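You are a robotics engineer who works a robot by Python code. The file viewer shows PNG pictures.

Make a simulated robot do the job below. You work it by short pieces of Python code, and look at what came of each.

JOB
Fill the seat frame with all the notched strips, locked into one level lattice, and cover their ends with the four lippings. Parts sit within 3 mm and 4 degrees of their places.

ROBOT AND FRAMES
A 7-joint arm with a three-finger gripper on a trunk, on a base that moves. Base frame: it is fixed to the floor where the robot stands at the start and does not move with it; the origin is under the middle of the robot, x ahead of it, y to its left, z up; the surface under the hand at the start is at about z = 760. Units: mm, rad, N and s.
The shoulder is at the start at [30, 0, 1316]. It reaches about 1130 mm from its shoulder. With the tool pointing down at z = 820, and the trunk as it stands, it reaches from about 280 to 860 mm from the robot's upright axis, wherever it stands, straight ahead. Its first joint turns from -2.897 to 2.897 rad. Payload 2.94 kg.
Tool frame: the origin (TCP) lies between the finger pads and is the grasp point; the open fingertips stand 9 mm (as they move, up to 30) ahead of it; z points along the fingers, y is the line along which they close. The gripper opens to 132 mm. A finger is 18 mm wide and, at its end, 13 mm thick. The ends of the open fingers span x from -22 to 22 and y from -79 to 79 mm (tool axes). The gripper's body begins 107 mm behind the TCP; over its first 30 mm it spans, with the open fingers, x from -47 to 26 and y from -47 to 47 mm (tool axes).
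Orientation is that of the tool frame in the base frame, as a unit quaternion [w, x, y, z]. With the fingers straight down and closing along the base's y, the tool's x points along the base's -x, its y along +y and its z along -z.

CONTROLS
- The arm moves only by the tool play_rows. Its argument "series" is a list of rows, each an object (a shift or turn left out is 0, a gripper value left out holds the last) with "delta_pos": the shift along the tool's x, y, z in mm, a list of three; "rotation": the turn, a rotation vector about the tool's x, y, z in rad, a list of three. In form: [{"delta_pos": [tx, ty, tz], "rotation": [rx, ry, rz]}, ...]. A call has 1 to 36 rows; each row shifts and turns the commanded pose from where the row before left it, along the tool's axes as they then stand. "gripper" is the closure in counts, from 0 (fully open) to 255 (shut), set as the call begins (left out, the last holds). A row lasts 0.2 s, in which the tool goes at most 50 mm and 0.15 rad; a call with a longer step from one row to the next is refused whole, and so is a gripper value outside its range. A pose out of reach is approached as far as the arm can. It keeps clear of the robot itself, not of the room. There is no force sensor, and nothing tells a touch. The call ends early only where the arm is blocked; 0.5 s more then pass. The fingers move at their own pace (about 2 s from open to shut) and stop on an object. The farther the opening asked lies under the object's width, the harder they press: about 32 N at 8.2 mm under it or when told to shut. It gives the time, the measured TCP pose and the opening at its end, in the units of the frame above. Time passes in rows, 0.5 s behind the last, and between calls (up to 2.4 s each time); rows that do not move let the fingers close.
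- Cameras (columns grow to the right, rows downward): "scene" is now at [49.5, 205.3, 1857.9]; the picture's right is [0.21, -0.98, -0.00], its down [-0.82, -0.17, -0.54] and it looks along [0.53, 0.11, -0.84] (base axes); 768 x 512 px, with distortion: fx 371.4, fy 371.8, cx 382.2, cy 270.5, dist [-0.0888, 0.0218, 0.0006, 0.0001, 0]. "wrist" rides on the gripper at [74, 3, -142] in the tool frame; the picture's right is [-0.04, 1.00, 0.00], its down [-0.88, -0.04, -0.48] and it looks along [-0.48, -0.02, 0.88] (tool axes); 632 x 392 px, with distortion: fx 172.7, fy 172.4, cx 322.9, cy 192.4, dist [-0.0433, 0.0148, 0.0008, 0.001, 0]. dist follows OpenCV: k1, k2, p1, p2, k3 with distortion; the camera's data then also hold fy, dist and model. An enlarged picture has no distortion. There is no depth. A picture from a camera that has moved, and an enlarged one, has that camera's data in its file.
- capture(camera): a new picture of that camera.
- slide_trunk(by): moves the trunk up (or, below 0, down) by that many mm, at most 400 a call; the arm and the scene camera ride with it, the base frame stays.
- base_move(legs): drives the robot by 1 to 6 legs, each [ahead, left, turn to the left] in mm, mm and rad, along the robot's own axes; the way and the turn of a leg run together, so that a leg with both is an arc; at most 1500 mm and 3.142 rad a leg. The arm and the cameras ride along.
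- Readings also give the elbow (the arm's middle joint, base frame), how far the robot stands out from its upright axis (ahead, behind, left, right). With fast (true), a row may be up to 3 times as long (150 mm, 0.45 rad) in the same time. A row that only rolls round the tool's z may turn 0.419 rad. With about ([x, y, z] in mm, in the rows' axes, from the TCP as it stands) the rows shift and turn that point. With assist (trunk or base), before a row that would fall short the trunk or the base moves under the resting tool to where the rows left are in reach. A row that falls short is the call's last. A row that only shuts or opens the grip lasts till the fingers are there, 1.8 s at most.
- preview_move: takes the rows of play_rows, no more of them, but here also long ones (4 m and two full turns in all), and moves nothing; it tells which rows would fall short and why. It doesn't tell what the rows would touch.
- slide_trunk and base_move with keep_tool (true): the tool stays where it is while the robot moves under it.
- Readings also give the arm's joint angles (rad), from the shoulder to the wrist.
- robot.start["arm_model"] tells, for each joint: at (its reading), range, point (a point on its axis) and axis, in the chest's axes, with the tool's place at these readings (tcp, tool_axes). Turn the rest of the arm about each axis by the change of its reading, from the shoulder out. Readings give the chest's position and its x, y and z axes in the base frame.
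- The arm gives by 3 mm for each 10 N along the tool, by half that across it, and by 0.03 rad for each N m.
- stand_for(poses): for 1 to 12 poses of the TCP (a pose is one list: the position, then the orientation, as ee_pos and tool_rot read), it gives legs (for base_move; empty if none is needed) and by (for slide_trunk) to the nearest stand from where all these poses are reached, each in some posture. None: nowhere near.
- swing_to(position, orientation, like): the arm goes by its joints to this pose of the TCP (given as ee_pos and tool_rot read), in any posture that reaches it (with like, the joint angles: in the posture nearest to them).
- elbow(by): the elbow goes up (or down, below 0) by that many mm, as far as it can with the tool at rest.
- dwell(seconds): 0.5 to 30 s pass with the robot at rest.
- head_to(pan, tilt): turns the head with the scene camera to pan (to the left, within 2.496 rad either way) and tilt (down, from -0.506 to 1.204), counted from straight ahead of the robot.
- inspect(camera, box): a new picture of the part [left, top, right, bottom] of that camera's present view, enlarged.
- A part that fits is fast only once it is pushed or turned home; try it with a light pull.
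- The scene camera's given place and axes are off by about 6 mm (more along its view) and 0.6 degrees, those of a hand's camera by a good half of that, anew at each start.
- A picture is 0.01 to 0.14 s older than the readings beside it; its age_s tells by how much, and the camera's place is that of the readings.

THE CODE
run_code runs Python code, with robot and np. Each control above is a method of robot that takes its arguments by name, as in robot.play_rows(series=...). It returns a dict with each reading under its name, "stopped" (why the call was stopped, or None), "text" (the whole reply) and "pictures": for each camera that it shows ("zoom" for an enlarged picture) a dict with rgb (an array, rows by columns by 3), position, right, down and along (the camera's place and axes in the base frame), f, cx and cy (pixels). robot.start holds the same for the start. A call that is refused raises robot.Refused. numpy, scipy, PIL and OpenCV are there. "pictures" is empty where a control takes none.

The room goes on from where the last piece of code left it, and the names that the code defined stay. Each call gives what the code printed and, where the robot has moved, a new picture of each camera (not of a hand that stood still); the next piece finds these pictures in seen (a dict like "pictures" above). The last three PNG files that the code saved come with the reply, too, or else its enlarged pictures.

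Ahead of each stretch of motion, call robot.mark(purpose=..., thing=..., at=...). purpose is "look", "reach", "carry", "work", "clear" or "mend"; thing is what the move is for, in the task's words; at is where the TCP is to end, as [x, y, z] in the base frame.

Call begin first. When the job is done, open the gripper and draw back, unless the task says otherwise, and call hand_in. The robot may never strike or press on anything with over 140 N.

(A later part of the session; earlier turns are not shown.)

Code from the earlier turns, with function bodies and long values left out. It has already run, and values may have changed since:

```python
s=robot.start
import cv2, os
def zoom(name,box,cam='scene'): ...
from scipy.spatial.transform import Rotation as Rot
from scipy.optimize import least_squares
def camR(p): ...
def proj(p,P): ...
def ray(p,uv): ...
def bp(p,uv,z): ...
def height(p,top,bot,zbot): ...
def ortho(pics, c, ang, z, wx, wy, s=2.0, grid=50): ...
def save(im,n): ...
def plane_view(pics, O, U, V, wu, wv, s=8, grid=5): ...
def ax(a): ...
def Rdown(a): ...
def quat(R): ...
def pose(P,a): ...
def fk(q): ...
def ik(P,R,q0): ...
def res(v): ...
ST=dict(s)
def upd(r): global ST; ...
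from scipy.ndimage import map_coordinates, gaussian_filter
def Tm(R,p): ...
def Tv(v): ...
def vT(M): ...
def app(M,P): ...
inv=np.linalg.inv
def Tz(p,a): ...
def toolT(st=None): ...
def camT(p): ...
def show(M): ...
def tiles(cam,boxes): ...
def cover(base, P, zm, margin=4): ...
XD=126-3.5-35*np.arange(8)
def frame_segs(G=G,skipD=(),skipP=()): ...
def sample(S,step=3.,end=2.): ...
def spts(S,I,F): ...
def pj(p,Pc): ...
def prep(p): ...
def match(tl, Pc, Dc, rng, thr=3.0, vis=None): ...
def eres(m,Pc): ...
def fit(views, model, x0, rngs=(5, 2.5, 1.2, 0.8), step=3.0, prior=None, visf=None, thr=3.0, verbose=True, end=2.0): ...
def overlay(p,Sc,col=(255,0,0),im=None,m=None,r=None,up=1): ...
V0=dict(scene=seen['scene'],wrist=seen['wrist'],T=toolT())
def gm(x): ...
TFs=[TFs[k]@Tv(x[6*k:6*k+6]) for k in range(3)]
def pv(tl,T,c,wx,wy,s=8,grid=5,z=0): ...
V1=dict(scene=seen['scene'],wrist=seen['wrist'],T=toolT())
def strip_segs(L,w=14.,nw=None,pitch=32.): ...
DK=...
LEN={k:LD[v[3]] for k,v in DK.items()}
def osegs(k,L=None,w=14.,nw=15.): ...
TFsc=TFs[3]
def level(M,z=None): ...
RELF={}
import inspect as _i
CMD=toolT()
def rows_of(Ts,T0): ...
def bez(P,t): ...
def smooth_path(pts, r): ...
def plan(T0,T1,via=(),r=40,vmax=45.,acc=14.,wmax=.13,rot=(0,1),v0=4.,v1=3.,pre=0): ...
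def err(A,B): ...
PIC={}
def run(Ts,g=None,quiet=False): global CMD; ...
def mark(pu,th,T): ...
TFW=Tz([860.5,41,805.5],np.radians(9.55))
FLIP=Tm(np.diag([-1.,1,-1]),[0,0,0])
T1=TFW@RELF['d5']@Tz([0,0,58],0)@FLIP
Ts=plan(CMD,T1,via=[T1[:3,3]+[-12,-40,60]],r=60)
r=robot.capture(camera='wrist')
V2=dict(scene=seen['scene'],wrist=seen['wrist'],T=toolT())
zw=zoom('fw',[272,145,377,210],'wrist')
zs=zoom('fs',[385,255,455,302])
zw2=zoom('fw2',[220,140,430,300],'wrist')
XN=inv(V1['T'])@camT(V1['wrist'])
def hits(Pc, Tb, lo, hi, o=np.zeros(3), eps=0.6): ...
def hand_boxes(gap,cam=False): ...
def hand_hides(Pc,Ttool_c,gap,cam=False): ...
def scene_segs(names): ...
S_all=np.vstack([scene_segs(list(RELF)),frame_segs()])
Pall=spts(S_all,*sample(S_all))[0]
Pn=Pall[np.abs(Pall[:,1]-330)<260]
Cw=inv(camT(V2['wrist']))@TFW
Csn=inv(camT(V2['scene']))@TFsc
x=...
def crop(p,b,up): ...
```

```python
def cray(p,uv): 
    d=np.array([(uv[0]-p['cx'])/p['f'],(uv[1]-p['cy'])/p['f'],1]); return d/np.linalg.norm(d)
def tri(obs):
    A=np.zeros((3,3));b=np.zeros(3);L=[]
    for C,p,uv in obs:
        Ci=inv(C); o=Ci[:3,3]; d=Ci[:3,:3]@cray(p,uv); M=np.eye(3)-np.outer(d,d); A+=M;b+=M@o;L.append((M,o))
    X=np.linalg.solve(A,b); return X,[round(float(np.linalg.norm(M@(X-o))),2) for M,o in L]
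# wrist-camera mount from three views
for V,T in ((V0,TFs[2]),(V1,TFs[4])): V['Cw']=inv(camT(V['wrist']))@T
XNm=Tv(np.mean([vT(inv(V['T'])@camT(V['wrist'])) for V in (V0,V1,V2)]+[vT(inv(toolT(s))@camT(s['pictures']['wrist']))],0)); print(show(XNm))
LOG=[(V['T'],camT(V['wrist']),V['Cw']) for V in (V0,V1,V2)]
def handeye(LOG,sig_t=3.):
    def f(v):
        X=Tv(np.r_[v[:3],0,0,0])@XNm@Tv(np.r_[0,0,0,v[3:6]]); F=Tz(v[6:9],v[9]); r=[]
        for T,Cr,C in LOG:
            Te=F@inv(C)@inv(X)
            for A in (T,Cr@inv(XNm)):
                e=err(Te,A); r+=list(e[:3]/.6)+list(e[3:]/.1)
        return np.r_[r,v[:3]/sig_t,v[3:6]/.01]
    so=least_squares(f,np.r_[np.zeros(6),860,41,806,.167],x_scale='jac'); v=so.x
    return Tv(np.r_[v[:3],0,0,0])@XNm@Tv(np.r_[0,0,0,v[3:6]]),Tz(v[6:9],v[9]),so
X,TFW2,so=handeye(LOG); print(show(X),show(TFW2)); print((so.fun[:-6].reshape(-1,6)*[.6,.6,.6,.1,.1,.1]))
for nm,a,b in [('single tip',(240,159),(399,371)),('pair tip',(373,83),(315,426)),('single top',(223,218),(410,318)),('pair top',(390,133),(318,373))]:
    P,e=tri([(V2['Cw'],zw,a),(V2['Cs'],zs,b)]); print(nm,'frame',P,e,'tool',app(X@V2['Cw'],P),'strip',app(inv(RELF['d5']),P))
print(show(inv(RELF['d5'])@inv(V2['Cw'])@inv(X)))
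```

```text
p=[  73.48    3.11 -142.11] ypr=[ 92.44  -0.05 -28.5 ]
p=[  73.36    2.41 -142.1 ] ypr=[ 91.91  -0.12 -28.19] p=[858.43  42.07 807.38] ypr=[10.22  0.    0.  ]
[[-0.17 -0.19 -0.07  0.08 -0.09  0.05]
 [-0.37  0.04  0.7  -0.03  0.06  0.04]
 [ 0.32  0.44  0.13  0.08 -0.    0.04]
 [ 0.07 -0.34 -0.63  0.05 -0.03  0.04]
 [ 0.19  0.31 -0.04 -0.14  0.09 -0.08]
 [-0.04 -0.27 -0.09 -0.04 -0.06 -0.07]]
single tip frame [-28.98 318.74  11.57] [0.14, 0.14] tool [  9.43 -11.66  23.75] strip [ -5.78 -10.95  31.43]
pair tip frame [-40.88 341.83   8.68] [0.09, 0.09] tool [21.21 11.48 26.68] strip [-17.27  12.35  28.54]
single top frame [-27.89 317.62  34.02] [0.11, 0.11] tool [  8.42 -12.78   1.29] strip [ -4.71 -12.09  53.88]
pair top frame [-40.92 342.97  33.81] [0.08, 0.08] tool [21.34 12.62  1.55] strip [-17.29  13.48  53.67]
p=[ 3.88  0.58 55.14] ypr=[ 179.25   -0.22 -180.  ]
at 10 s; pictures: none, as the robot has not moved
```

```python
TFW=TFW2
Tci=inv(X)
def tool_bp(p,uv,z):
    d=X[:3,:3]@cray(p,uv); o=X[:3,3]; return o+d*(z-o[2])/d[2]
print(tool_bp(zw,(373,83),26.7),tool_bp(zw,(373,223),26.7),tool_bp(zw,(453,95),26.7),tool_bp(zw,(164,175),26.7))
TRAY=set(RELF); DONE_D=set(); DONE_P=set()
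def base_wrist():
    return robot.capture(camera='wrist')['pictures']['wrist']
def wcover(w,Pc,zm): return cover(w,app(camT(w),Pc),zm)
VIS={}
def locate(Cg,S,held=None,rngs=(4,2,1,.7),zm=4,maxd=330,extra=None):
    # camera pose on the static model S (frame coordinates); Cg is the guess
    w=base_wrist(); P=spts(S,*sample(S))[0]; Pc=app(Cg,P); gap=ST['finger_gap']
    def vis(Pc):
        m=~hand_hides(Pc,inv(X),gap)&(np.linalg.norm(Pc,axis=1)<maxd)
        if held is not None: m&=~hits(Pc,*held)
        return m
    Q=Pc[vis(Pc)]
    if extra is not None: Q=np.vstack([Q,extra])
    tl=tiles('wrist',wcover(w,Q,zm))
    x,info=fit([tl],lambda x,k:app(Cg@Tv(x),S),np.zeros(6),rngs=rngs,visf=lambda x,k,Pc:vis(Pc))
    C=Cg@Tv(x); VIS.update(C=C,tl=tl,w=w,T=inv(C)@inv(X),CMD=CMD.copy(),info=info,meas=toolT())
    LOG.append((toolT(),camT(w),C)); return VIS['T']
def guessC(): return inv(X)@inv(toolT())@TFW
def cmd_for(Tt): return VIS['CMD']@inv(VIS['T'])@Tt
VIS.update(C=V2['Cw'],T=inv(V2['Cw'])@inv(X),CMD=CMD.copy())
Tt=RELF['d5']@Tz([0,3.4,31],0)@FLIP
T1=cmd_for(Tt); Ts=plan(CMD,T1,via=[T1[:3,3]+[0,0,8]],r=10,acc=8)
mark('reach','notched strip',T1); run(Ts)
T=locate(guessC(),S_all); print('err',err(T,Tt)); print(show(inv(RELF['d5'])@T))
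zw=zoom('fw',[272,145,377,210],'wrist'); zs=zoom('fs',[385,260,455,307])
```

```text
[21.14 11.56 26.7 ] [-4.88 11.48 26.7 ] [18.6  25.14 26.7 ] [  5.65 -25.41  26.7 ]
rows 3 t 11.0 gap 22.3 pos [775.7, 364.8, 820.7] meas-cmd [-2.74  0.44  1.22 -0.13 -0.03 -0.18]
fit n [1470] mad [0.095]
err [-0.46 -0.48  1.34 -0.17 -0.12 -0.26]
p=[-0.47  2.93 32.34] ypr=[ 179.75    0.12 -179.83]
at 11 s; pictures: scene, wrist, 087_zoom.png, 088_zoom.png, 089_zoom.png
```

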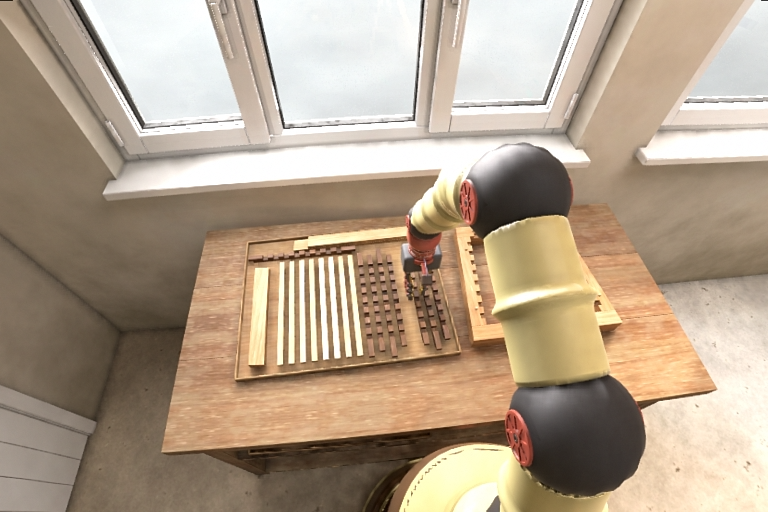

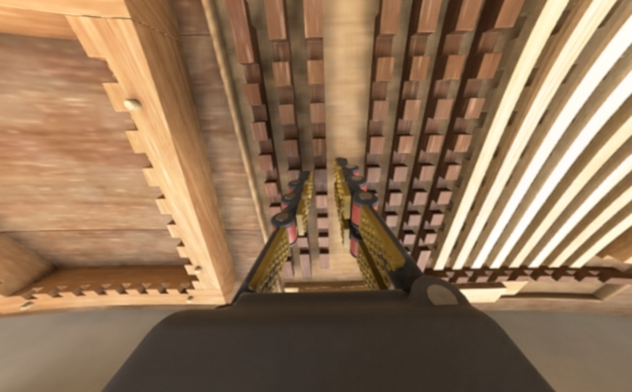

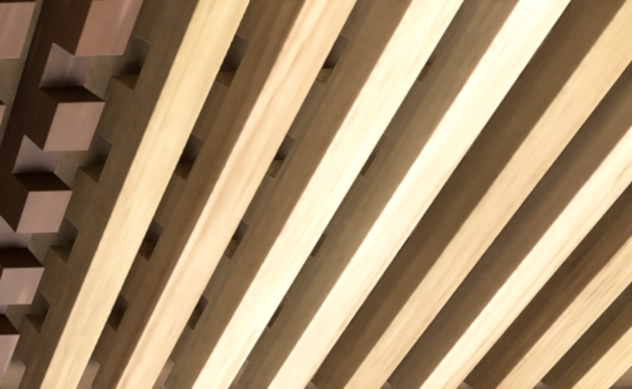

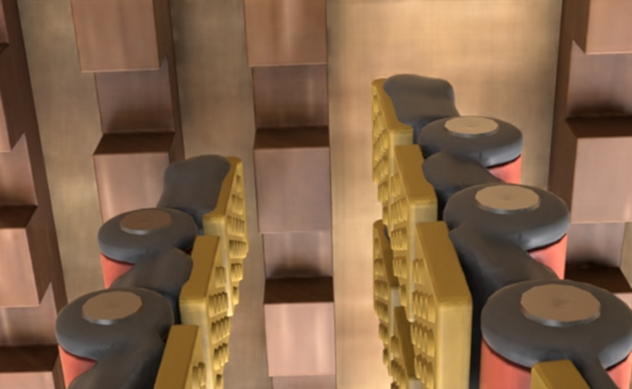

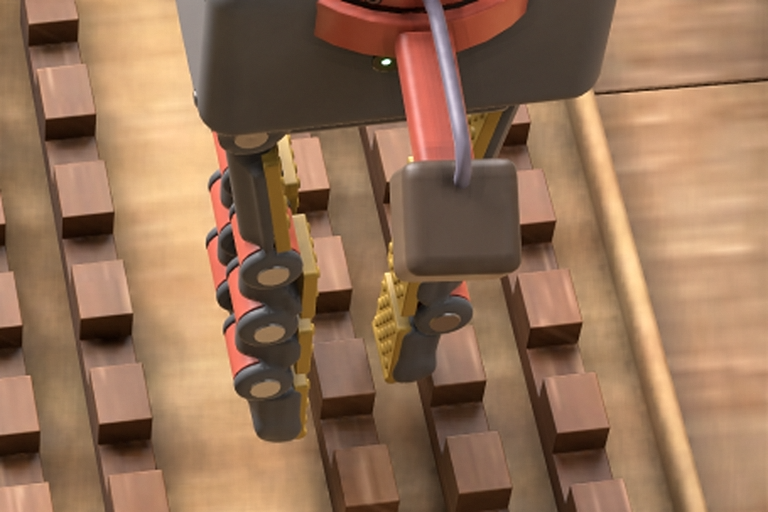

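```python
HIST=[]
def note(tag): HIST.append(dict(tag=tag,CMD=CMD.copy(),T=VIS['T'].copy(),q=np.array(ST['joint angles']),meas=toolT(),chest=np.array(ST['chest position']),axes=np.array(ST['chest axes'])))
note('hover')
def blank():
    save(np.zeros((8,8,3),np.uint8),'o1.png')
Tt=RELF['d5']@Tz([0,3.6,13],0)@FLIP
T1=cmd_for(Tt); Ts=plan(CMD,T1,via=[T1[:3,3]+[0,0,16]],r=2,acc=5,vmax=7,v0=2,v1=2)
mark('reach','notched strip',T1); run(Ts)
S_st=np.vstack([scene_segs([k for k in TRAY if k not in('d5','d6')]),frame_segs()])
T=locate(guessC(),S_st); print('err',err(T,Tt)); note('down'); print(ST['joint angles'])
zw=zoom('fw',[272,145,377,210],'wrist'); zs=zoom('fs',[385,260,455,307])
save(np.vstack([cv2.resize(overlay(zw,app(VIS['C'],S_all)),(768,473)),zs['rgb']]),'o1.png')
```

```text
rows 4 t 12.1 gap 22.3 pos [777.0, 366.8, 800.5] meas-cmd [-1.79  1.63  0.36 -0.28 -0.18  0.02]
fit n [1139] mad [0.096]
err [ 0.53  0.96  0.03 -0.21 -0.06  0.23]
[-0.229, 0.475, 0.592, 1.504, -0.005, 0.562, 0.031]
at 12 s; pictures: scene, wrist, o1.png
```

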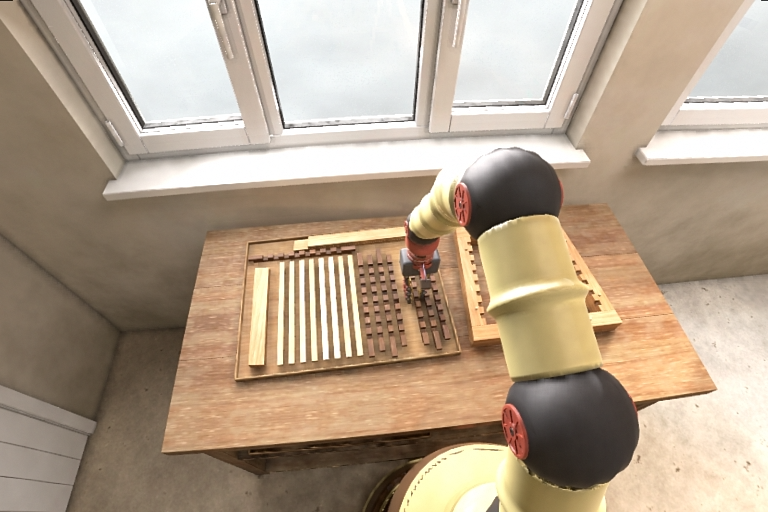

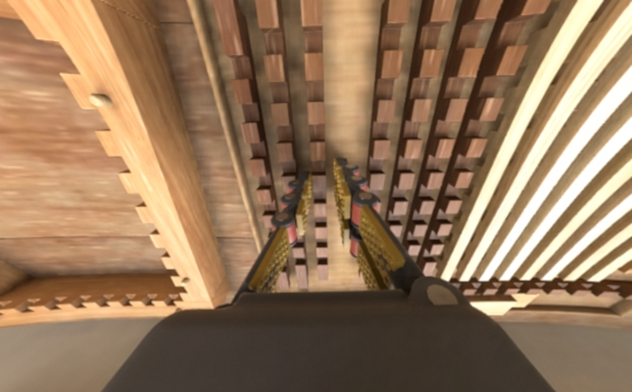

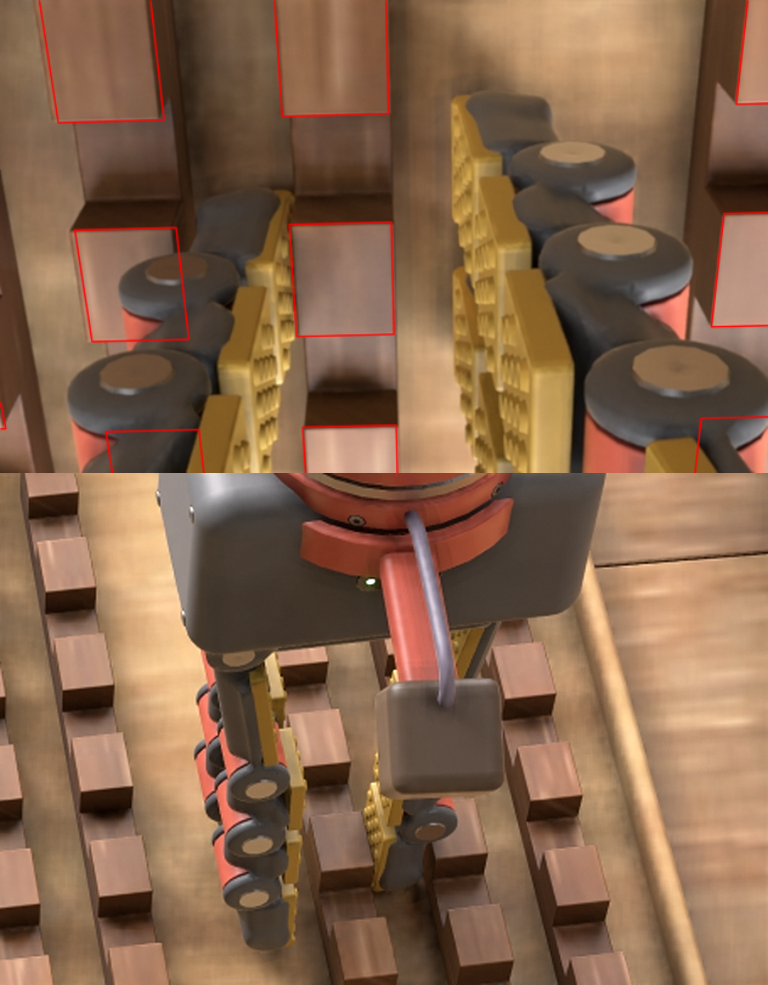

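```python
mark('reach','notched strip',CMD); run([CMD.copy()],g=255)
T=locate(guessC(),S_st); print('err',err(T,Tt)); note('closed'); print(ST['joint angles'])
def held_fit(k,H0,tl=None,free='full',rngs=(3,2,1,.7),segs=None):
    # pose of the held part in the tool frame
    S=osegs(k,w=13.6) if segs is None else segs; Xi=inv(X); gap=ST['finger_gap']
    def vis(x,_,Pc):
        Pt=app(X,Pc); return ((Pt[:,0]>26)|(Pt[:,0]<-30)|(np.abs(Pt[:,1])<3))&~hits(Pc,Xi,(-50,-50,-135),(27,50,-105))
    if tl is None:
        w=base_wrist(); Pc=app(Xi@H0,spts(S,*sample(S))[0]); tl=tiles('wrist',wcover(w,Pc,4))
    x,info=fit([tl],lambda x,_:app(Xi@H0@Tv(x),S),np.zeros(6),rngs=rngs,step=2,visf=vis,prior=lambda v:np.r_[v[3]*20])
    return H0@Tv(x),tl,info
H0=inv(T)@RELF['d5']; H0[1,3]=0
H,tl,info=held_fit('d5',H0); print(show(H)); print(show(T@H),show(RELF['d5']))
zw=zoom('fw',[272,145,377,210],'wrist')
save(np.vstack([overlay(t,app(inv(X)@H,osegs('d5',w=13.6))) for t in tl+[zw]]),'o1.png')
```

```text
rows 1 t 13.1 gap 14.0 pos [776.9, 366.6, 800.6] meas-cmd [-1.89  1.43  0.46  0.17 -0.02  0.02]
fit n [1178] mad [0.096]
err [-0.07  0.88  0.16  0.23 -0.12  0.23]
[-0.223, 0.473, 0.593, 1.506, 0.01, 0.56, 0.016]
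fit n [159] mad [0.067]
p=[-0.01 -0.06 12.82] ypr=[179.73  -0.12 179.63]
p=[-23.49 334.26 -19.53] ypr=[ 1.51 -0.   -0.14] p=[-23.39 329.79 -19.87] ypr=[1.01 0.   0.  ]
at 13 s; pictures: scene, wrist, o1.png
```

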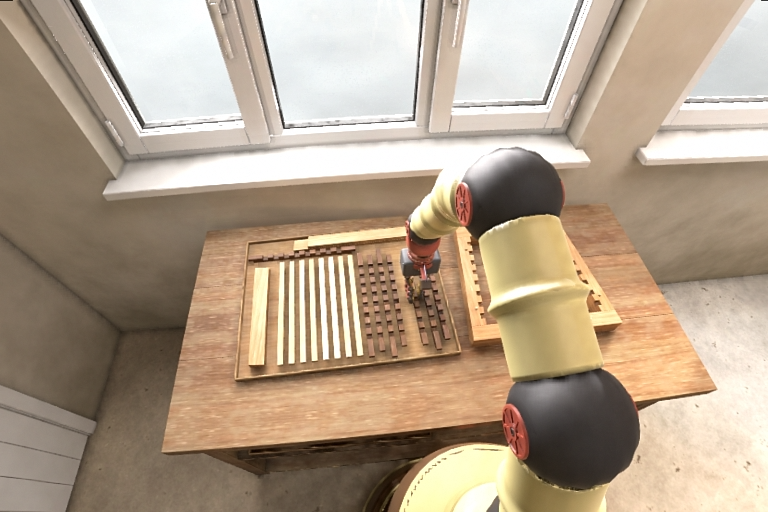

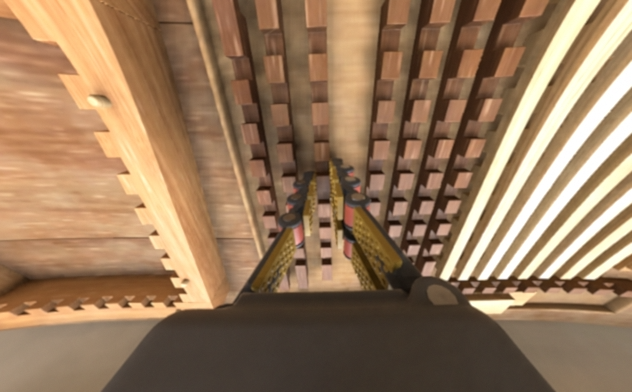

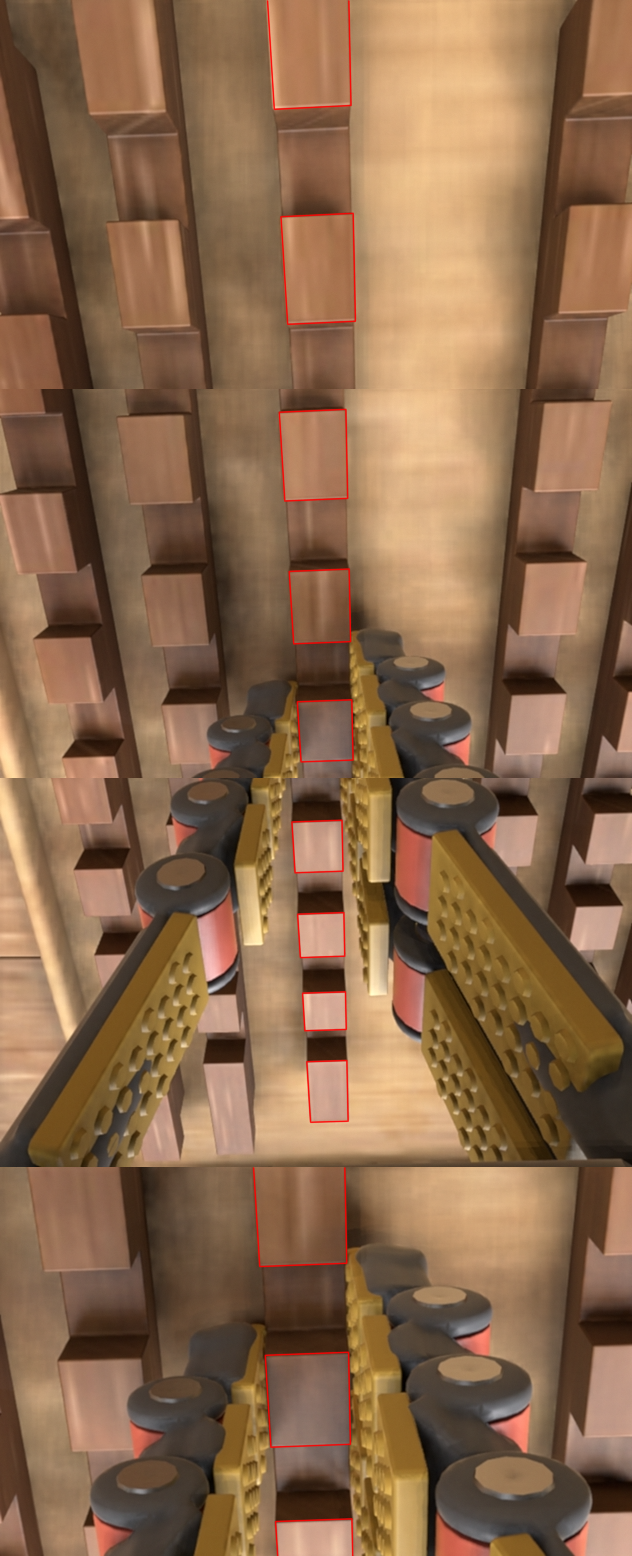

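```python
TRAY.discard('d5')
def slotT(k,z=0.): return Tz([XD[DK[k][3]],0,z],-np.pi/2)
def carry_plan(T1,lift=75,drop=25,r0=45,r1=22):
    a=CMD[:3,3]; b=T1[:3,3]; zt=max(a[2]+lift,b[2]+drop)
    via=[np.r_[a[:2],zt],np.r_[b[:2],zt]]
    L=np.linalg.norm(via[0]-via[1])+(zt-a[2])+(zt-b[2])-.38*(r0+r1)
    return plan(CMD,T1,via=via,r=[r0,r1],rot=(min((zt-a[2])*.7/L,.3),1-.5*(zt-b[2])/L),wmax=.145)
Hn=H.copy()
Tt=slotT('d5',27)@inv(H); T1=cmd_for(Tt); Ts=carry_plan(T1)
print(len(Ts),robot.preview_move(series=rows_of(Ts,CMD))['text'])
mark('carry','notched strip',T1); run(Ts)
def static_frame(): return frame_segs(skipD=DONE_D,skipP=DONE_P)
def strip_box(H,L): return (inv(X)@H,(-L/2-1,-8.5,-20),(L/2+1,8.5,1))
T=locate(guessC(),static_frame(),held=strip_box(H,LEN['d5']),rngs=(6,4,2,1,.7)); print('err',err(T,Tt)); note('carry'); print(ST['joint angles'])
H,tl,info=held_fit('d5',H); print(show(H)); print('strip',show(T@H))
X2,TF2,so=handeye(LOG); print(show(X2),show(TF2)); print((so.fun[:-6].reshape(-1,6)*[.6,.6,.6,.1,.1,.1]))
zz=zoom('w',[170,60,480,300],'wrist')
save(overlay(zz,app(inv(X)@H,osegs('d5',w=13.6)),(0,255,0),overlay(zz,app(VIS['C'],static_frame()))),'o1.png')
```

```text
18 every row is in reach
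rows 18 t 17.8 gap 14.0 pos [947.1, 57.3, 847.7] meas-cmd [-0.84  0.99  0.73 -0.   -0.12  0.17]
fit n [235] mad [0.028]
err [ 2.42 -0.4   1.04  0.03 -0.17  0.3 ]
[0.237, 0.833, 0.34, 1.012, 0.0, 0.941, 1.155]
fit n [152] mad [0.123]
p=[ 0.14 -0.12 13.  ] ypr=[179.68  -0.05 179.66]
strip p=[89.89 -0.25 27.86] ypr=[-89.65  -0.05   0.2 ]
p=[  73.      3.   -142.05] ypr=[ 91.95  -0.14 -28.16] p=[858.61  42.31 807.46] ypr=[10.22  0.    0.  ]
[[-0.27 -0.42  0.09  0.11 -0.11  0.08]
 [-0.48 -0.19  0.85 -0.    0.04  0.08]
 [ 0.22  0.2   0.29  0.11 -0.03  0.08]
 [-0.04 -0.58 -0.48  0.07 -0.05  0.08]
 [ 0.17  0.03  0.11 -0.11  0.07 -0.04]
 [-0.06 -0.55  0.07 -0.01 -0.08 -0.03]
 [ 0.16  0.18 -0.69 -0.03  0.07 -0.12]
 [ 1.23  0.3  -0.84 -0.1   0.04 -0.03]
 [-0.46 -0.03  0.2  -0.07  0.12 -0.1 ]
 [-0.01  0.7  -0.88 -0.03 -0.03 -0.  ]
 [-0.94 -0.02  0.23 -0.07 -0.02 -0.1 ]
 [ 0.36  0.32  0.45  0.02 -0.15 -0.02]
 [-0.47  0.81  0.69  0.1  -0.08  0.06]
 [ 0.6  -0.75 -0.09 -0.03 -0.02  0.08]]
at 18 s; pictures: scene, wrist, o1.png
```

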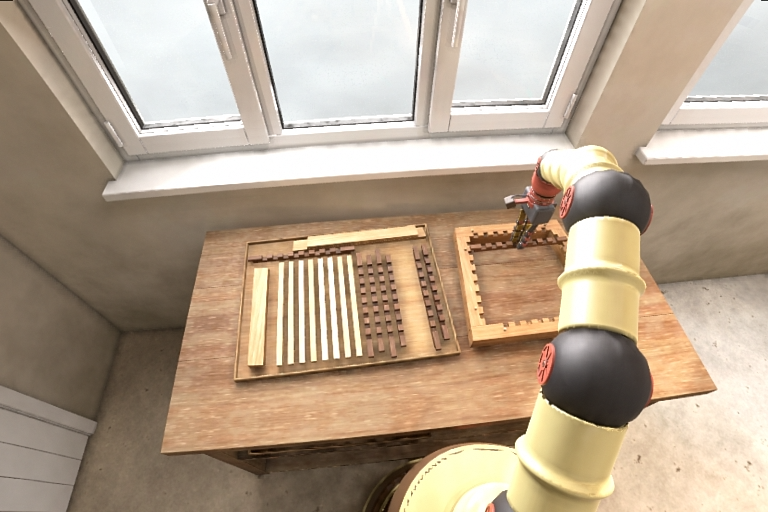

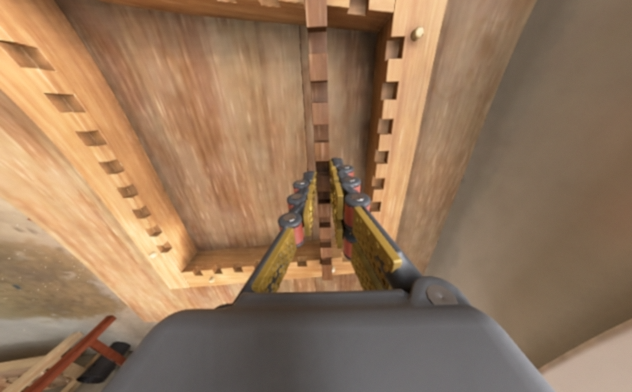

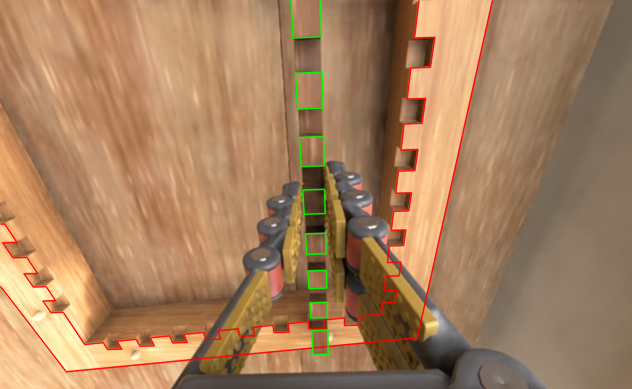

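```python
X=X2; TFW=TF2
def meas_held(k,Hg,tag='',rngs=(3,2,1,.7),segs=None,box=None,S=None):
    global H
    S0=osegs(k,w=13.6) if segs is None else segs
    ex=app(inv(X)@Hg,spts(S0,*sample(S0))[0])
    T=locate(guessC(),static_frame() if S is None else S,held=box or strip_box(Hg,LEN[k]),rngs=rngs,maxd=420,extra=ex); note(tag)
    H,_,info=held_fit(k,Hg,tl=VIS['tl'],segs=segs,rngs=(1.5,1,.7)); O=T@H
    print(tag,'H',show(H),'| part',show(O),'| q',ST['joint angles']); return O
H=X2@inv(Tv(np.zeros(6))@inv(Tci))@H
VIS['T']=inv(VIS['C'])@inv(X)
Tt=slotT('d5',21.5)@inv(H); T1=cmd_for(Tt); Ts=plan(CMD,T1,acc=3,vmax=4,v0=2,v1=1.5)
mark('carry','notched strip',T1); run(Ts)
O=meas_held('d5',H,'h21'); print('err',err(VIS['T'],Tt)); blank()
```

```text
rows 3 t 18.7 gap 14.0 pos [942.8, 58.2, 842.3] meas-cmd [-2.76  2.07  1.69  0.06 -0.24 -0.05]
fit n [364] mad [0.07]
fit n [157] mad [0.07]
h21 H p=[-0.15  0.47 13.07] ypr=[179.7   -0.1  179.54] | part p=[88.03  0.83 22.9 ] ypr=[-90.14   0.     0.12] | q [0.239, 0.834, 0.346, 1.018, 0.0, 0.93, 1.162]
err [ 0.36  0.85  1.39 -0.02 -0.22 -0.16]
at 19 s; pictures: scene, wrist, o1.png
```

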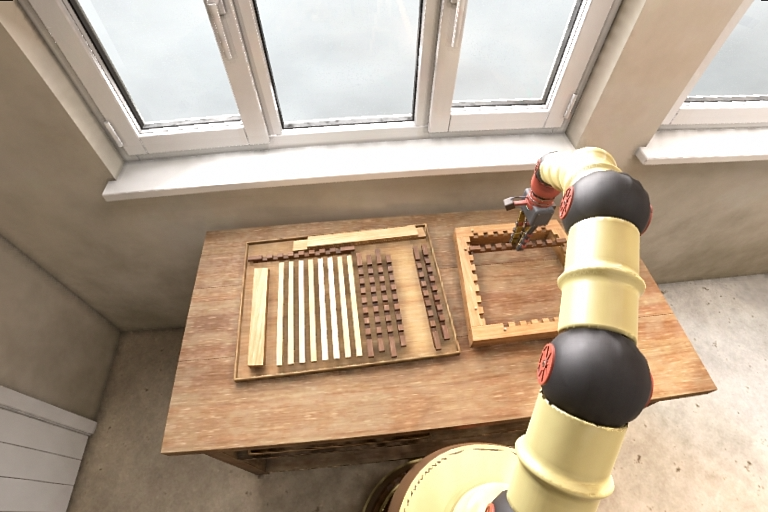

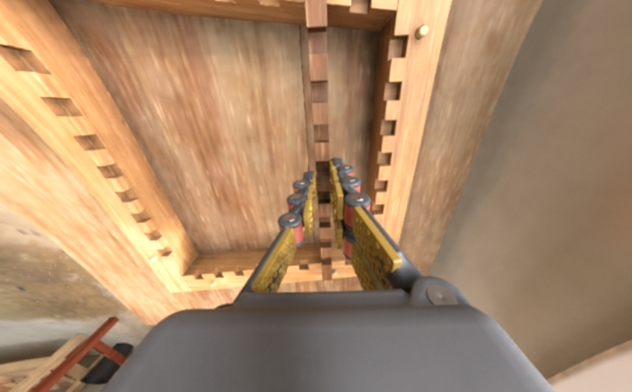

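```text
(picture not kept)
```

```python
r=upd(robot.dwell(seconds=0.6)); print(r['ee_pos'],r['joint angles'])
O=meas_held('d5',H,'dwell'); print('err',err(VIS['T'],Tt))
def herr(h): return err(h['T'],inv(TFW)@h['CMD'])
for h in HIST: print(h['tag'],herr(h),h['chest'],h['axes'][2])
blank()
```

```text
[942.9, 58.1, 842.3] [0.239, 0.834, 0.346, 1.018, 0.0, 0.93, 1.162]
fit n [364] mad [0.067]
fit n [157] mad [0.073]
dwell H p=[-0.15  0.47 13.07] ypr=[179.7   -0.1  179.47] | part p=[87.69  0.9  22.61] ypr=[-90.12   0.01   0.05] | q [0.239, 0.834, 0.346, 1.018, 0.0, 0.93, 1.162]
err [ 0.01  0.91  1.1  -0.02 -0.22 -0.14]
hover [-2.15  1.55  0.45 -0.17  0.1  -0.34] [ 185.1  236.4 1127.1] [0.01 0.   1.  ]
down [-1.64  2.45  0.47 -0.38  0.03 -0.11] [ 185.3  236.5 1127.1] [0.01 0.   1.  ]
closed [-2.25  2.37  0.61  0.06 -0.02 -0.11] [ 185.2  236.5 1127.1] [0.01 0.   1.  ]
carry [-0.5   1.7   1.35  0.09 -0.19  0.19] [ 186.4  234.2 1127. ] [ 0.01 -0.    1.  ]
h21 [-0.59  2.84  2.81  0.04 -0.44  0.07] [ 186.3  234.2 1127. ] [ 0.01 -0.    1.  ]
dwell [-0.94  2.9   2.52  0.04 -0.44  0.09] [ 186.3  234.2 1127. ] [ 0.01 -0.    1.  ]
at 19 s; pictures: scene, wrist, o1.png
```

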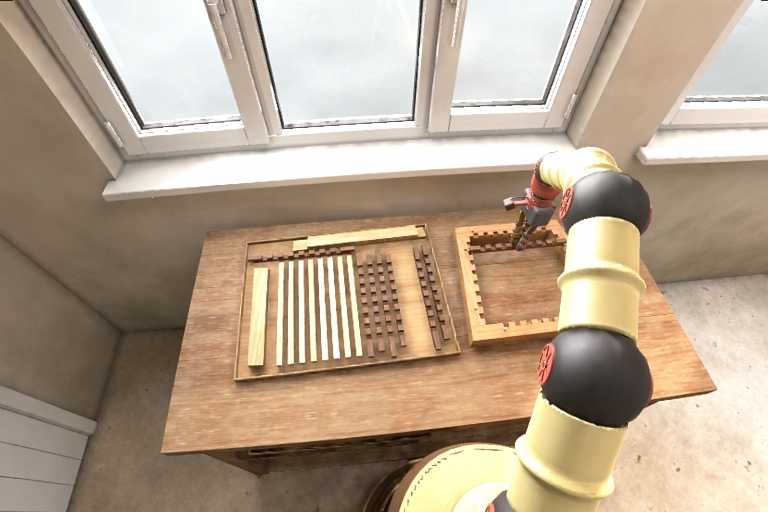

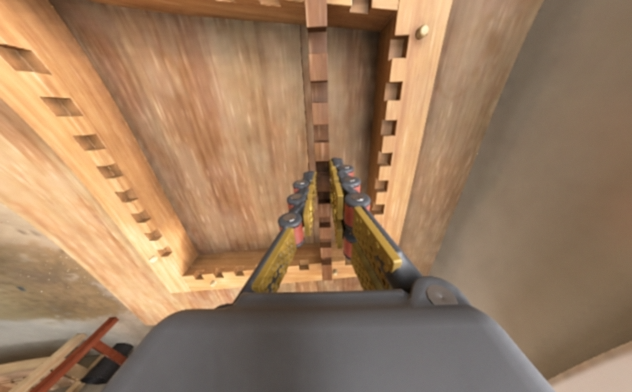

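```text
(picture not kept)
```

```python
def step(Tt,settle=2,**kw):
    T1=cmd_for(Tt); k=dict(acc=3,vmax=4,v0=2,v1=1.5); k.update(kw)
    run(plan(CMD,T1,**k)+[T1.copy()]*settle); return T1
Tt=slotT('d5',20.8)@inv(H); mark('carry','notched strip',cmd_for(Tt)); step(Tt)
O=meas_held('d5',H,'h20',rngs=(2,1,.7)); print('err',err(VIS['T'],Tt),herr(HIST[-1])); blank()
```

```text
rows 3 t 20.0 gap 14.0 pos [945.1, 56.2, 839.4] meas-cmd [-0.43  0.99  0.6   0.08 -0.29 -0.17]
fit n [354] mad [0.06]
fit n [157] mad [0.068]
h20 H p=[-0.15  0.49 13.06] ypr=[179.71  -0.11 179.42] | part p=[87.81 -0.85 20.28] ypr=[-90.12   0.04  -0.01] | q [0.241, 0.838, 0.346, 1.014, 0.002, 0.929, 1.161]
err [ 0.29 -0.86 -0.53  0.03 -0.03 -0.11] [-0.63  2.04  1.99  0.08 -0.47 -0.02]
at 20 s; pictures: scene, wrist, o1.png
```

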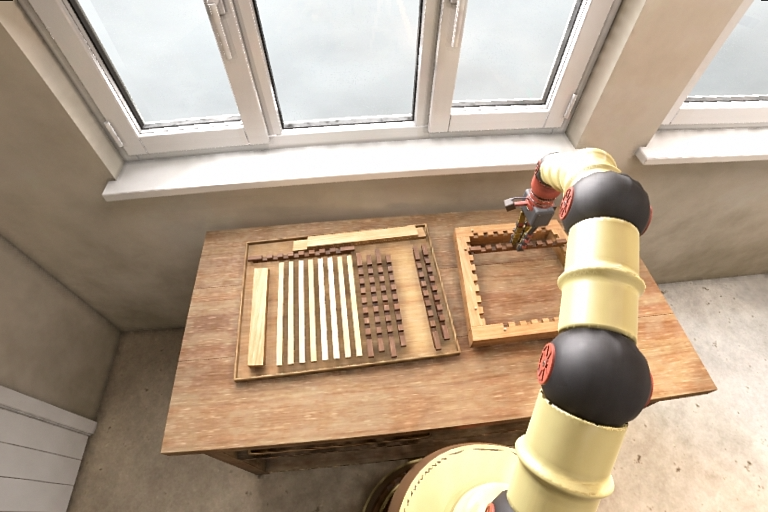

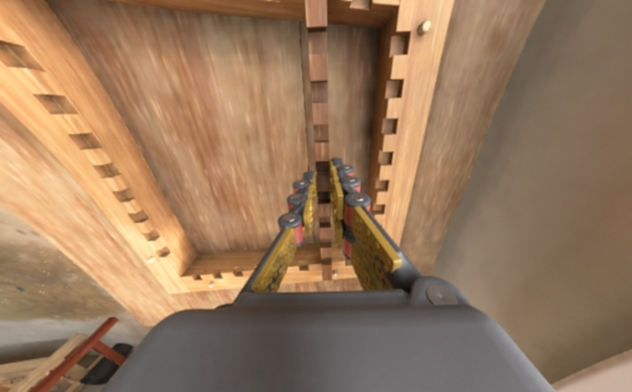

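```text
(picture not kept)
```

```python
run([CMD.copy()]*2)
O=meas_held('d5',H,'zero',rngs=(2,1,.7)); print('err',err(VIS['T'],Tt),herr(HIST[-1])); blank()
```

```text
rows 2 t 20.5 gap 14.0 pos [945.1, 56.3, 839.3] meas-cmd [-0.43  1.09  0.5   0.08 -0.29 -0.17]
fit n [355] mad [0.067]
fit n [156] mad [0.07]
zero H p=[-0.15  0.5  13.07] ypr=[179.7   -0.1  179.39] | part p=[87.68 -0.67 20.52] ypr=[-90.12  -0.01  -0.03] | q [0.241, 0.838, 0.346, 1.014, 0.0, 0.929, 1.161]
err [ 0.15 -0.68 -0.28 -0.   -0.05 -0.12] [-0.77  2.23  2.24  0.04 -0.49 -0.03]
at 21 s; pictures: scene, wrist, o1.png
```

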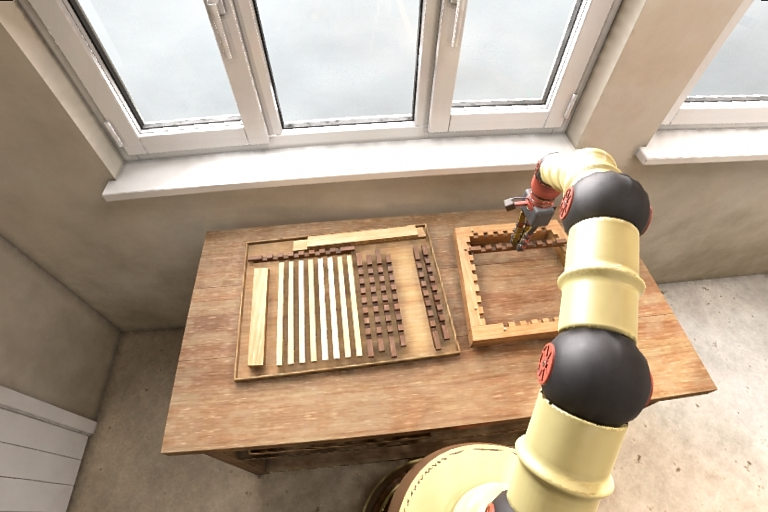

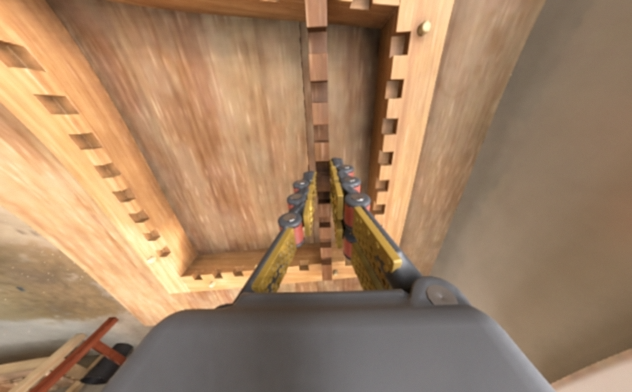

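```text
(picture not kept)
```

```python
Q=np.radians(.1)
def chestT(h): 
    R=np.array(h['axes']).T; U,_,Vt=np.linalg.svd(R); return Tm(U@Vt,h['chest'])
def fkT(q): a,b=fk(q); U,_,Vt=np.linalg.svd(b); return Tm(U@Vt,a)
prev=None
for h in HIST:
    n=np.round(h['q']/Q); F=inv(TFW)@chestT(h)@fkT(n*Q); h['F']=F
    print(h['tag'],n,np.abs(h['q']-n*Q).max().round(5),'vis-fk',err(h['T'],F),'cmd-fk',err(inv(TFW)@h['CMD'],F))
blank()
```

```text
hover [-129.  253.  333.  872.   -2.  336.   20.] 0.00049 vis-fk [ 4.14  0.32 -4.51  0.01  0.41 -0.11] cmd-fk [ 6.29 -1.23 -4.96  0.18  0.32  0.23]
down [-131.  272.  339.  862.   -3.  322.   18.] 0.00047 vis-fk [ 4.    0.11 -4.19  0.03  0.36 -0.12] cmd-fk [ 5.64 -2.34 -4.66  0.41  0.33 -0.  ]
closed [-128.  271.  340.  863.    6.  321.    9.] 0.00047 vis-fk [ 4.32  0.82 -3.86 -0.01  0.29  0.04] cmd-fk [ 6.57 -1.55 -4.47 -0.07  0.31  0.16]
carry [136. 477. 195. 580.   0. 539. 662.] 0.00048 vis-fk [ 4.8  -0.59 -4.61  0.21  0.15  0.03] cmd-fk [ 5.29 -2.3  -5.96  0.13  0.34 -0.16]
h21 [137. 478. 198. 583.   0. 533. 666.] 0.00047 vis-fk [ 5.16  0.99 -3.26  0.17  0.02  0.06] cmd-fk [ 5.75 -1.85 -6.07  0.13  0.46 -0.01]
dwell [137. 478. 198. 583.   0. 533. 666.] 0.00047 vis-fk [ 4.82  1.06 -3.55  0.17  0.02  0.08] cmd-fk [ 5.75 -1.85 -6.07  0.13  0.46 -0.01]
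h20 [138. 480. 198. 581.   1. 532. 665.] 0.00048 vis-fk [ 4.19  0.71 -4.45  0.16  0.15  0.15] cmd-fk [ 4.83 -1.34 -6.44  0.08  0.63  0.17]
zero [138. 480. 198. 581.   0. 532. 665.] 0.00048 vis-fk [ 4.17  1.14 -4.27  0.2   0.11  0.08] cmd-fk [ 4.93 -1.09 -6.51  0.16  0.6   0.11]
at 21 s; pictures: o1.png
```

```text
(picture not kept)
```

```python
def ikq(Tc,q0):
    def f(q):
        e=err(fkT(q),Tc); return np.r_[e[:3],5*e[3:],300*(q[2]-q0[2])]
    return least_squares(f,q0,xtol=1e-12).x
for grp in (HIST[:3],HIST[3:]):
    Ch=chestT(grp[-1]); off=np.mean([err(h['T'],h['F'])[:3] for h in HIST],0)
    for h in grp:
        n=np.round(h['q']/Q); A=h['T'].copy(); A[:3,3]-=off; B=inv(TFW)@h['CMD']; B[:3,3]-=off
        qa=ikq(inv(Ch)@TFW@A,n*Q)/Q; qb=ikq(inv(Ch)@TFW@B,n*Q)/Q
        print('%-7s'%h['tag'],'true',qa,'\n        cmd ',qb,'\n        read',n)
blank()
```

```text
hover   true [-128.55  254.68  333.    869.12   -1.47  341.26   20.23] 
        cmd  [-126.13  256.56  333.    866.05    1.58  341.41   11.9 ] 
        read [-129.  253.  333.  872.   -2.  336.   20.]
down    true [-130.33  273.28  339.    859.5    -2.17  326.86   17.8 ] 
        cmd  [-126.06  274.9   339.    856.95    4.91  327.3     6.45] 
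        read [-131.  272.  339.  862.   -3.  322.   18.]
closed  true [-128.24  271.8   340.    860.69    5.98  325.4     8.83] 
        cmd  [-126.06  274.39  340.    856.25    4.91  327.51    6.45] 
        read [-128.  271.  340.  863.    6.  321.    9.]
carry   true [137.19 479.91 195.   574.74   1.6  543.58 659.63] 
        cmd  [137.65 483.46 195.   569.49  -0.36 546.7  662.19] 
        read [136. 477. 195. 580.   0. 539. 662.]
h21     true [137.03 478.39 198.   580.83   1.77 535.61 664.35] 
        cmd  [138.07 485.38 198.   570.72  -0.87 542.58 665.55] 
        read [137. 478. 198. 583.   0. 533. 666.]
dwell   true [137.11 478.15 198.   581.79   1.84 534.88 664.01] 
        cmd  [138.07 485.38 198.   570.72  -0.87 542.58 665.55] 
        read [137. 478. 198. 583.   0. 533. 666.]
h20     true [138.36 481.28 198.   579.01   2.05 534.82 662.55] 
        cmd  [138.66 487.36 198.   569.46  -1.2  542.31 663.95] 
        read [138. 480. 198. 581.   1. 532. 665.]
zero    true [138.18 480.65 198.   579.92   1.72 534.29 662.99] 
        cmd  [138.66 487.36 198.   569.46  -1.2  542.31 663.95] 
        read [138. 480. 198. 581.   0. 532. 665.]
at 21 s; pictures: o1.png
```

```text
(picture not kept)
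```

```python
def held_fit(k,H0,tl=None,free='full',rngs=(3,2,1,.7),segs=None):
    S=osegs(k,w=13.6) if segs is None else segs; Xi=inv(X)
    def vis(x,_,Pc):
        Pt=app(X,Pc); return ((Pt[:,0]>26)|(Pt[:,0]<-30)|(np.abs(Pt[:,1])<3))&~hits(Pc,Xi,(-50,-50,-135),(27,50,-105))
    if tl is None:
        w=base_wrist(); Pc=app(Xi@H0,spts(S,*sample(S))[0]); tl=tiles('wrist',wcover(w,Pc,4))
    x,info=fit([tl],lambda x,_:app(Xi@H0@Tv(x),S),np.zeros(6),rngs=rngs,step=2,visf=vis,prior=lambda v:np.r_[(H0@Tv(v))[2,1]*300])
    return H0@Tv(x),tl,info
def goal(k,z,dx=0,dy=0,dyaw=0):
    # tool pose that puts the held part level at height z over its place; the tool keeps its own roll
    return Tz([dx,dy,0],0)@slotT(k,z)@Tz([0,0,0],dyaw)@inv(H)
H,_,_=held_fit('d5',H,tl=VIS['tl']); print(show(H),show(VIS['T']@H))
Tt=goal('d5',17,dy=-.15); mark('carry','notched strip',cmd_for(Tt)); step(Tt,settle=1)
O=meas_held('d5',H,'h17',rngs=(2,1,.7)); print('err',err(VIS['T'],Tt),herr(HIST[-1])); blank()
```

```text
fit n [157] mad [0.078]
p=[-0.15  0.49 13.07] ypr=[179.7  -0.1 180. ] p=[87.68 -0.67 20.53] ypr=[-90.12  -0.     0.58]
rows 3 t 21.3 gap 14.0 pos [943.8, 57.0, 836.4] meas-cmd [-1.56  1.29  1.12  0.05 -0.31 -0.13]
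fit n [349] mad [0.068]
fit n [155] mad [0.08]
h17 H p=[-0.14  0.49 13.07] ypr=[179.71  -0.08 180.  ] | part p=[86.84  0.05 17.12] ypr=[-90.13   0.07   0.03] | q [0.239, 0.848, 0.344, 1.007, -0.002, 0.939, 1.164]
err [-0.66  0.18  0.12  0.09 -0.03 -0.12] [-1.4   2.41  2.36  0.13 -0.52 -0.15]
at 21 s; pictures: scene, wrist, o1.png
```

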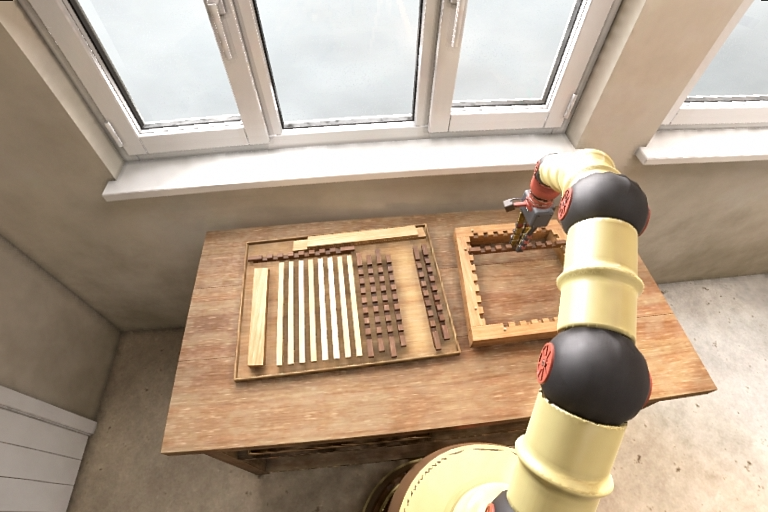

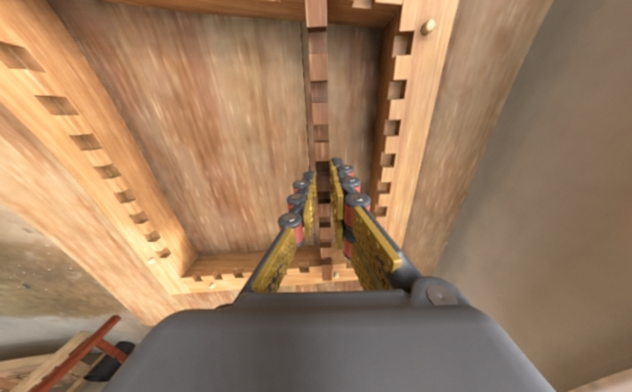

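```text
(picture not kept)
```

```python
Tt=goal('d5',11,dx=-.2); mark('carry','notched strip',cmd_for(Tt)); step(Tt,settle=1)
O=meas_held('d5',H,'h11',rngs=(2,1,.7)); print('err',err(VIS['T'],Tt),herr(HIST[-1]))
zw=zoom('fw',[275,235,380,300],'wrist'); zs=zoom('fs',[455,215,515,255])
save(np.vstack([cv2.resize(zw['rgb'],(768,473)),zs['rgb']]),'o1.png')
```

```text
rows 4 t 22.4 gap 14.0 pos [944.6, 56.8, 830.9] meas-cmd [-1.18  1.07  1.74  0.2  -0.24  0.07]
fit n [325] mad [0.066]
fit n [159] mad [0.075]
h11 H p=[-0.15  0.49 13.06] ypr=[179.7   -0.08 180.  ] | part p=[88.53  0.58 10.64] ypr=[-89.62   0.1   -0.06] | q [0.237, 0.862, 0.342, 0.998, -0.003, 0.935, 1.157]
err [ 1.24  0.57 -0.37  0.1   0.05  0.37] [-0.11  2.99  1.99  0.23 -0.46  0.22]
at 22 s; pictures: scene, wrist, o1.png
```

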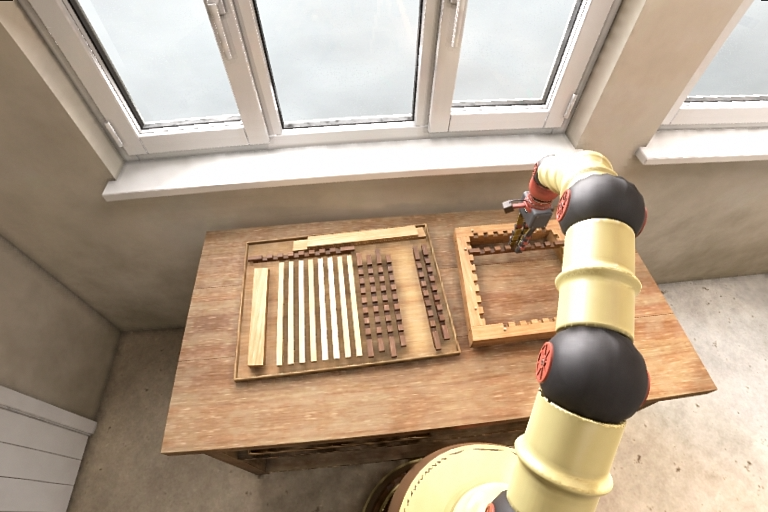

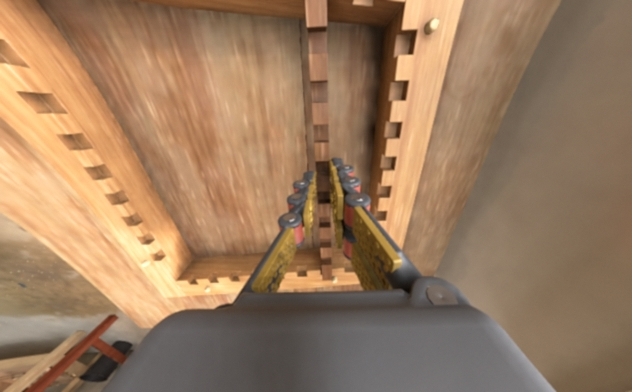

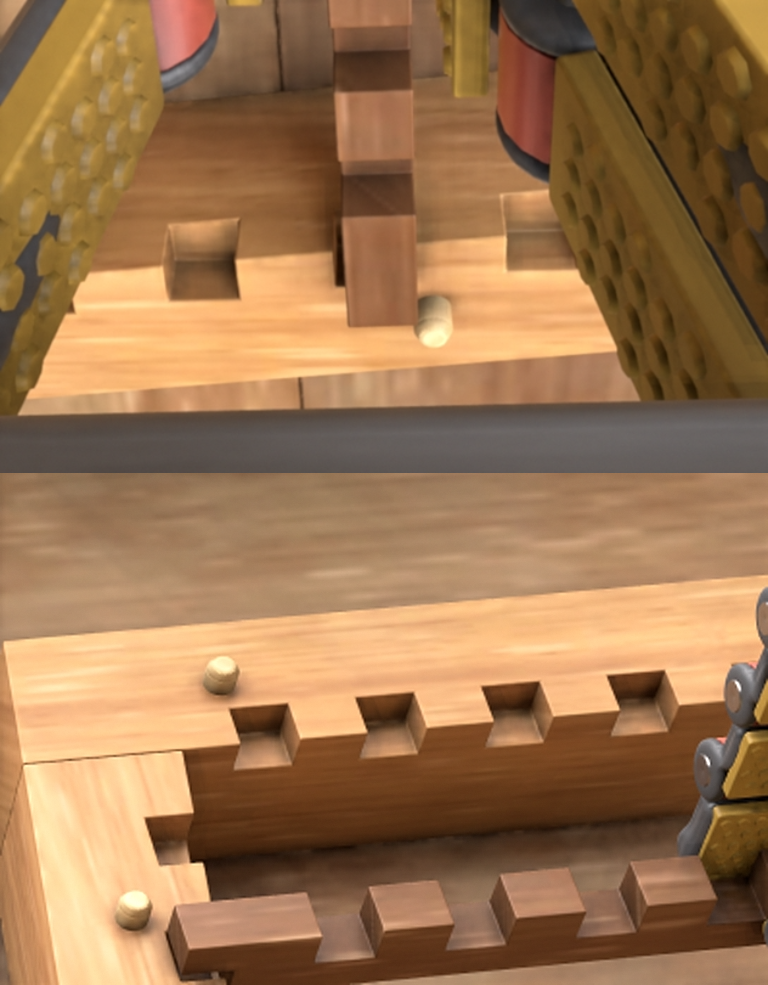

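```python
def mean_off(hs):
    E=np.array([herr(h) for h in hs]); return E.mean(0)
def cmd_mean(Tt,e):
    A=Tt.copy(); A[:3,3]-=e[:3]; A[:3,:3]=Rot.from_rotvec(-np.radians(e[3:])).as_matrix()@A[:3,:3]; return TFW@A
e=mean_off([HIST[i] for i in (3,5,7,8,9)]); e[2]=2.2; e[4]=-.46; print(e)
Tt=goal('d5',7); T1=cmd_mean(Tt,e); mark('carry','notched strip',T1)
run(plan(CMD,T1,via=[T1[:3,3]+[0,0,3]],r=1,acc=2,vmax=2,v0=1.5,v1=1)+[T1.copy()])
O=meas_held('d5',H,'h7',rngs=(2,1,.7)); print('err',err(VIS['T'],Tt),herr(HIST[-1]))
zw=zoom('fw',[275,235,380,300],'wrist'); zs=zoom('fs',[455,220,515,260])
save(np.vstack([cv2.resize(zw['rgb'],(768,473)),zs['rgb']]),'o1.png')
```

```text
[-0.74  2.45  2.2   0.11 -0.46  0.07]
rows 4 t 23.4 gap 14.0 pos [944.0, 56.2, 827.1] meas-cmd [-1.38  0.56  1.79 -0.01 -0.04 -0.03]
fit n [317] mad [0.056]
fit n [159] mad [0.079]
h7 H p=[-0.15  0.48 13.06] ypr=[179.66  -0.07 180.  ] | part p=[87.16 -0.05  7.26] ypr=[-90.06   0.1   -0.12] | q [0.239, 0.864, 0.346, 1.0, -0.003, 0.93, 1.164]
err [-0.3  -0.07  0.26  0.12  0.12 -0.09] [-1.04  2.37  2.46  0.23 -0.34 -0.03]
at 23 s; pictures: scene, wrist, o1.png
```

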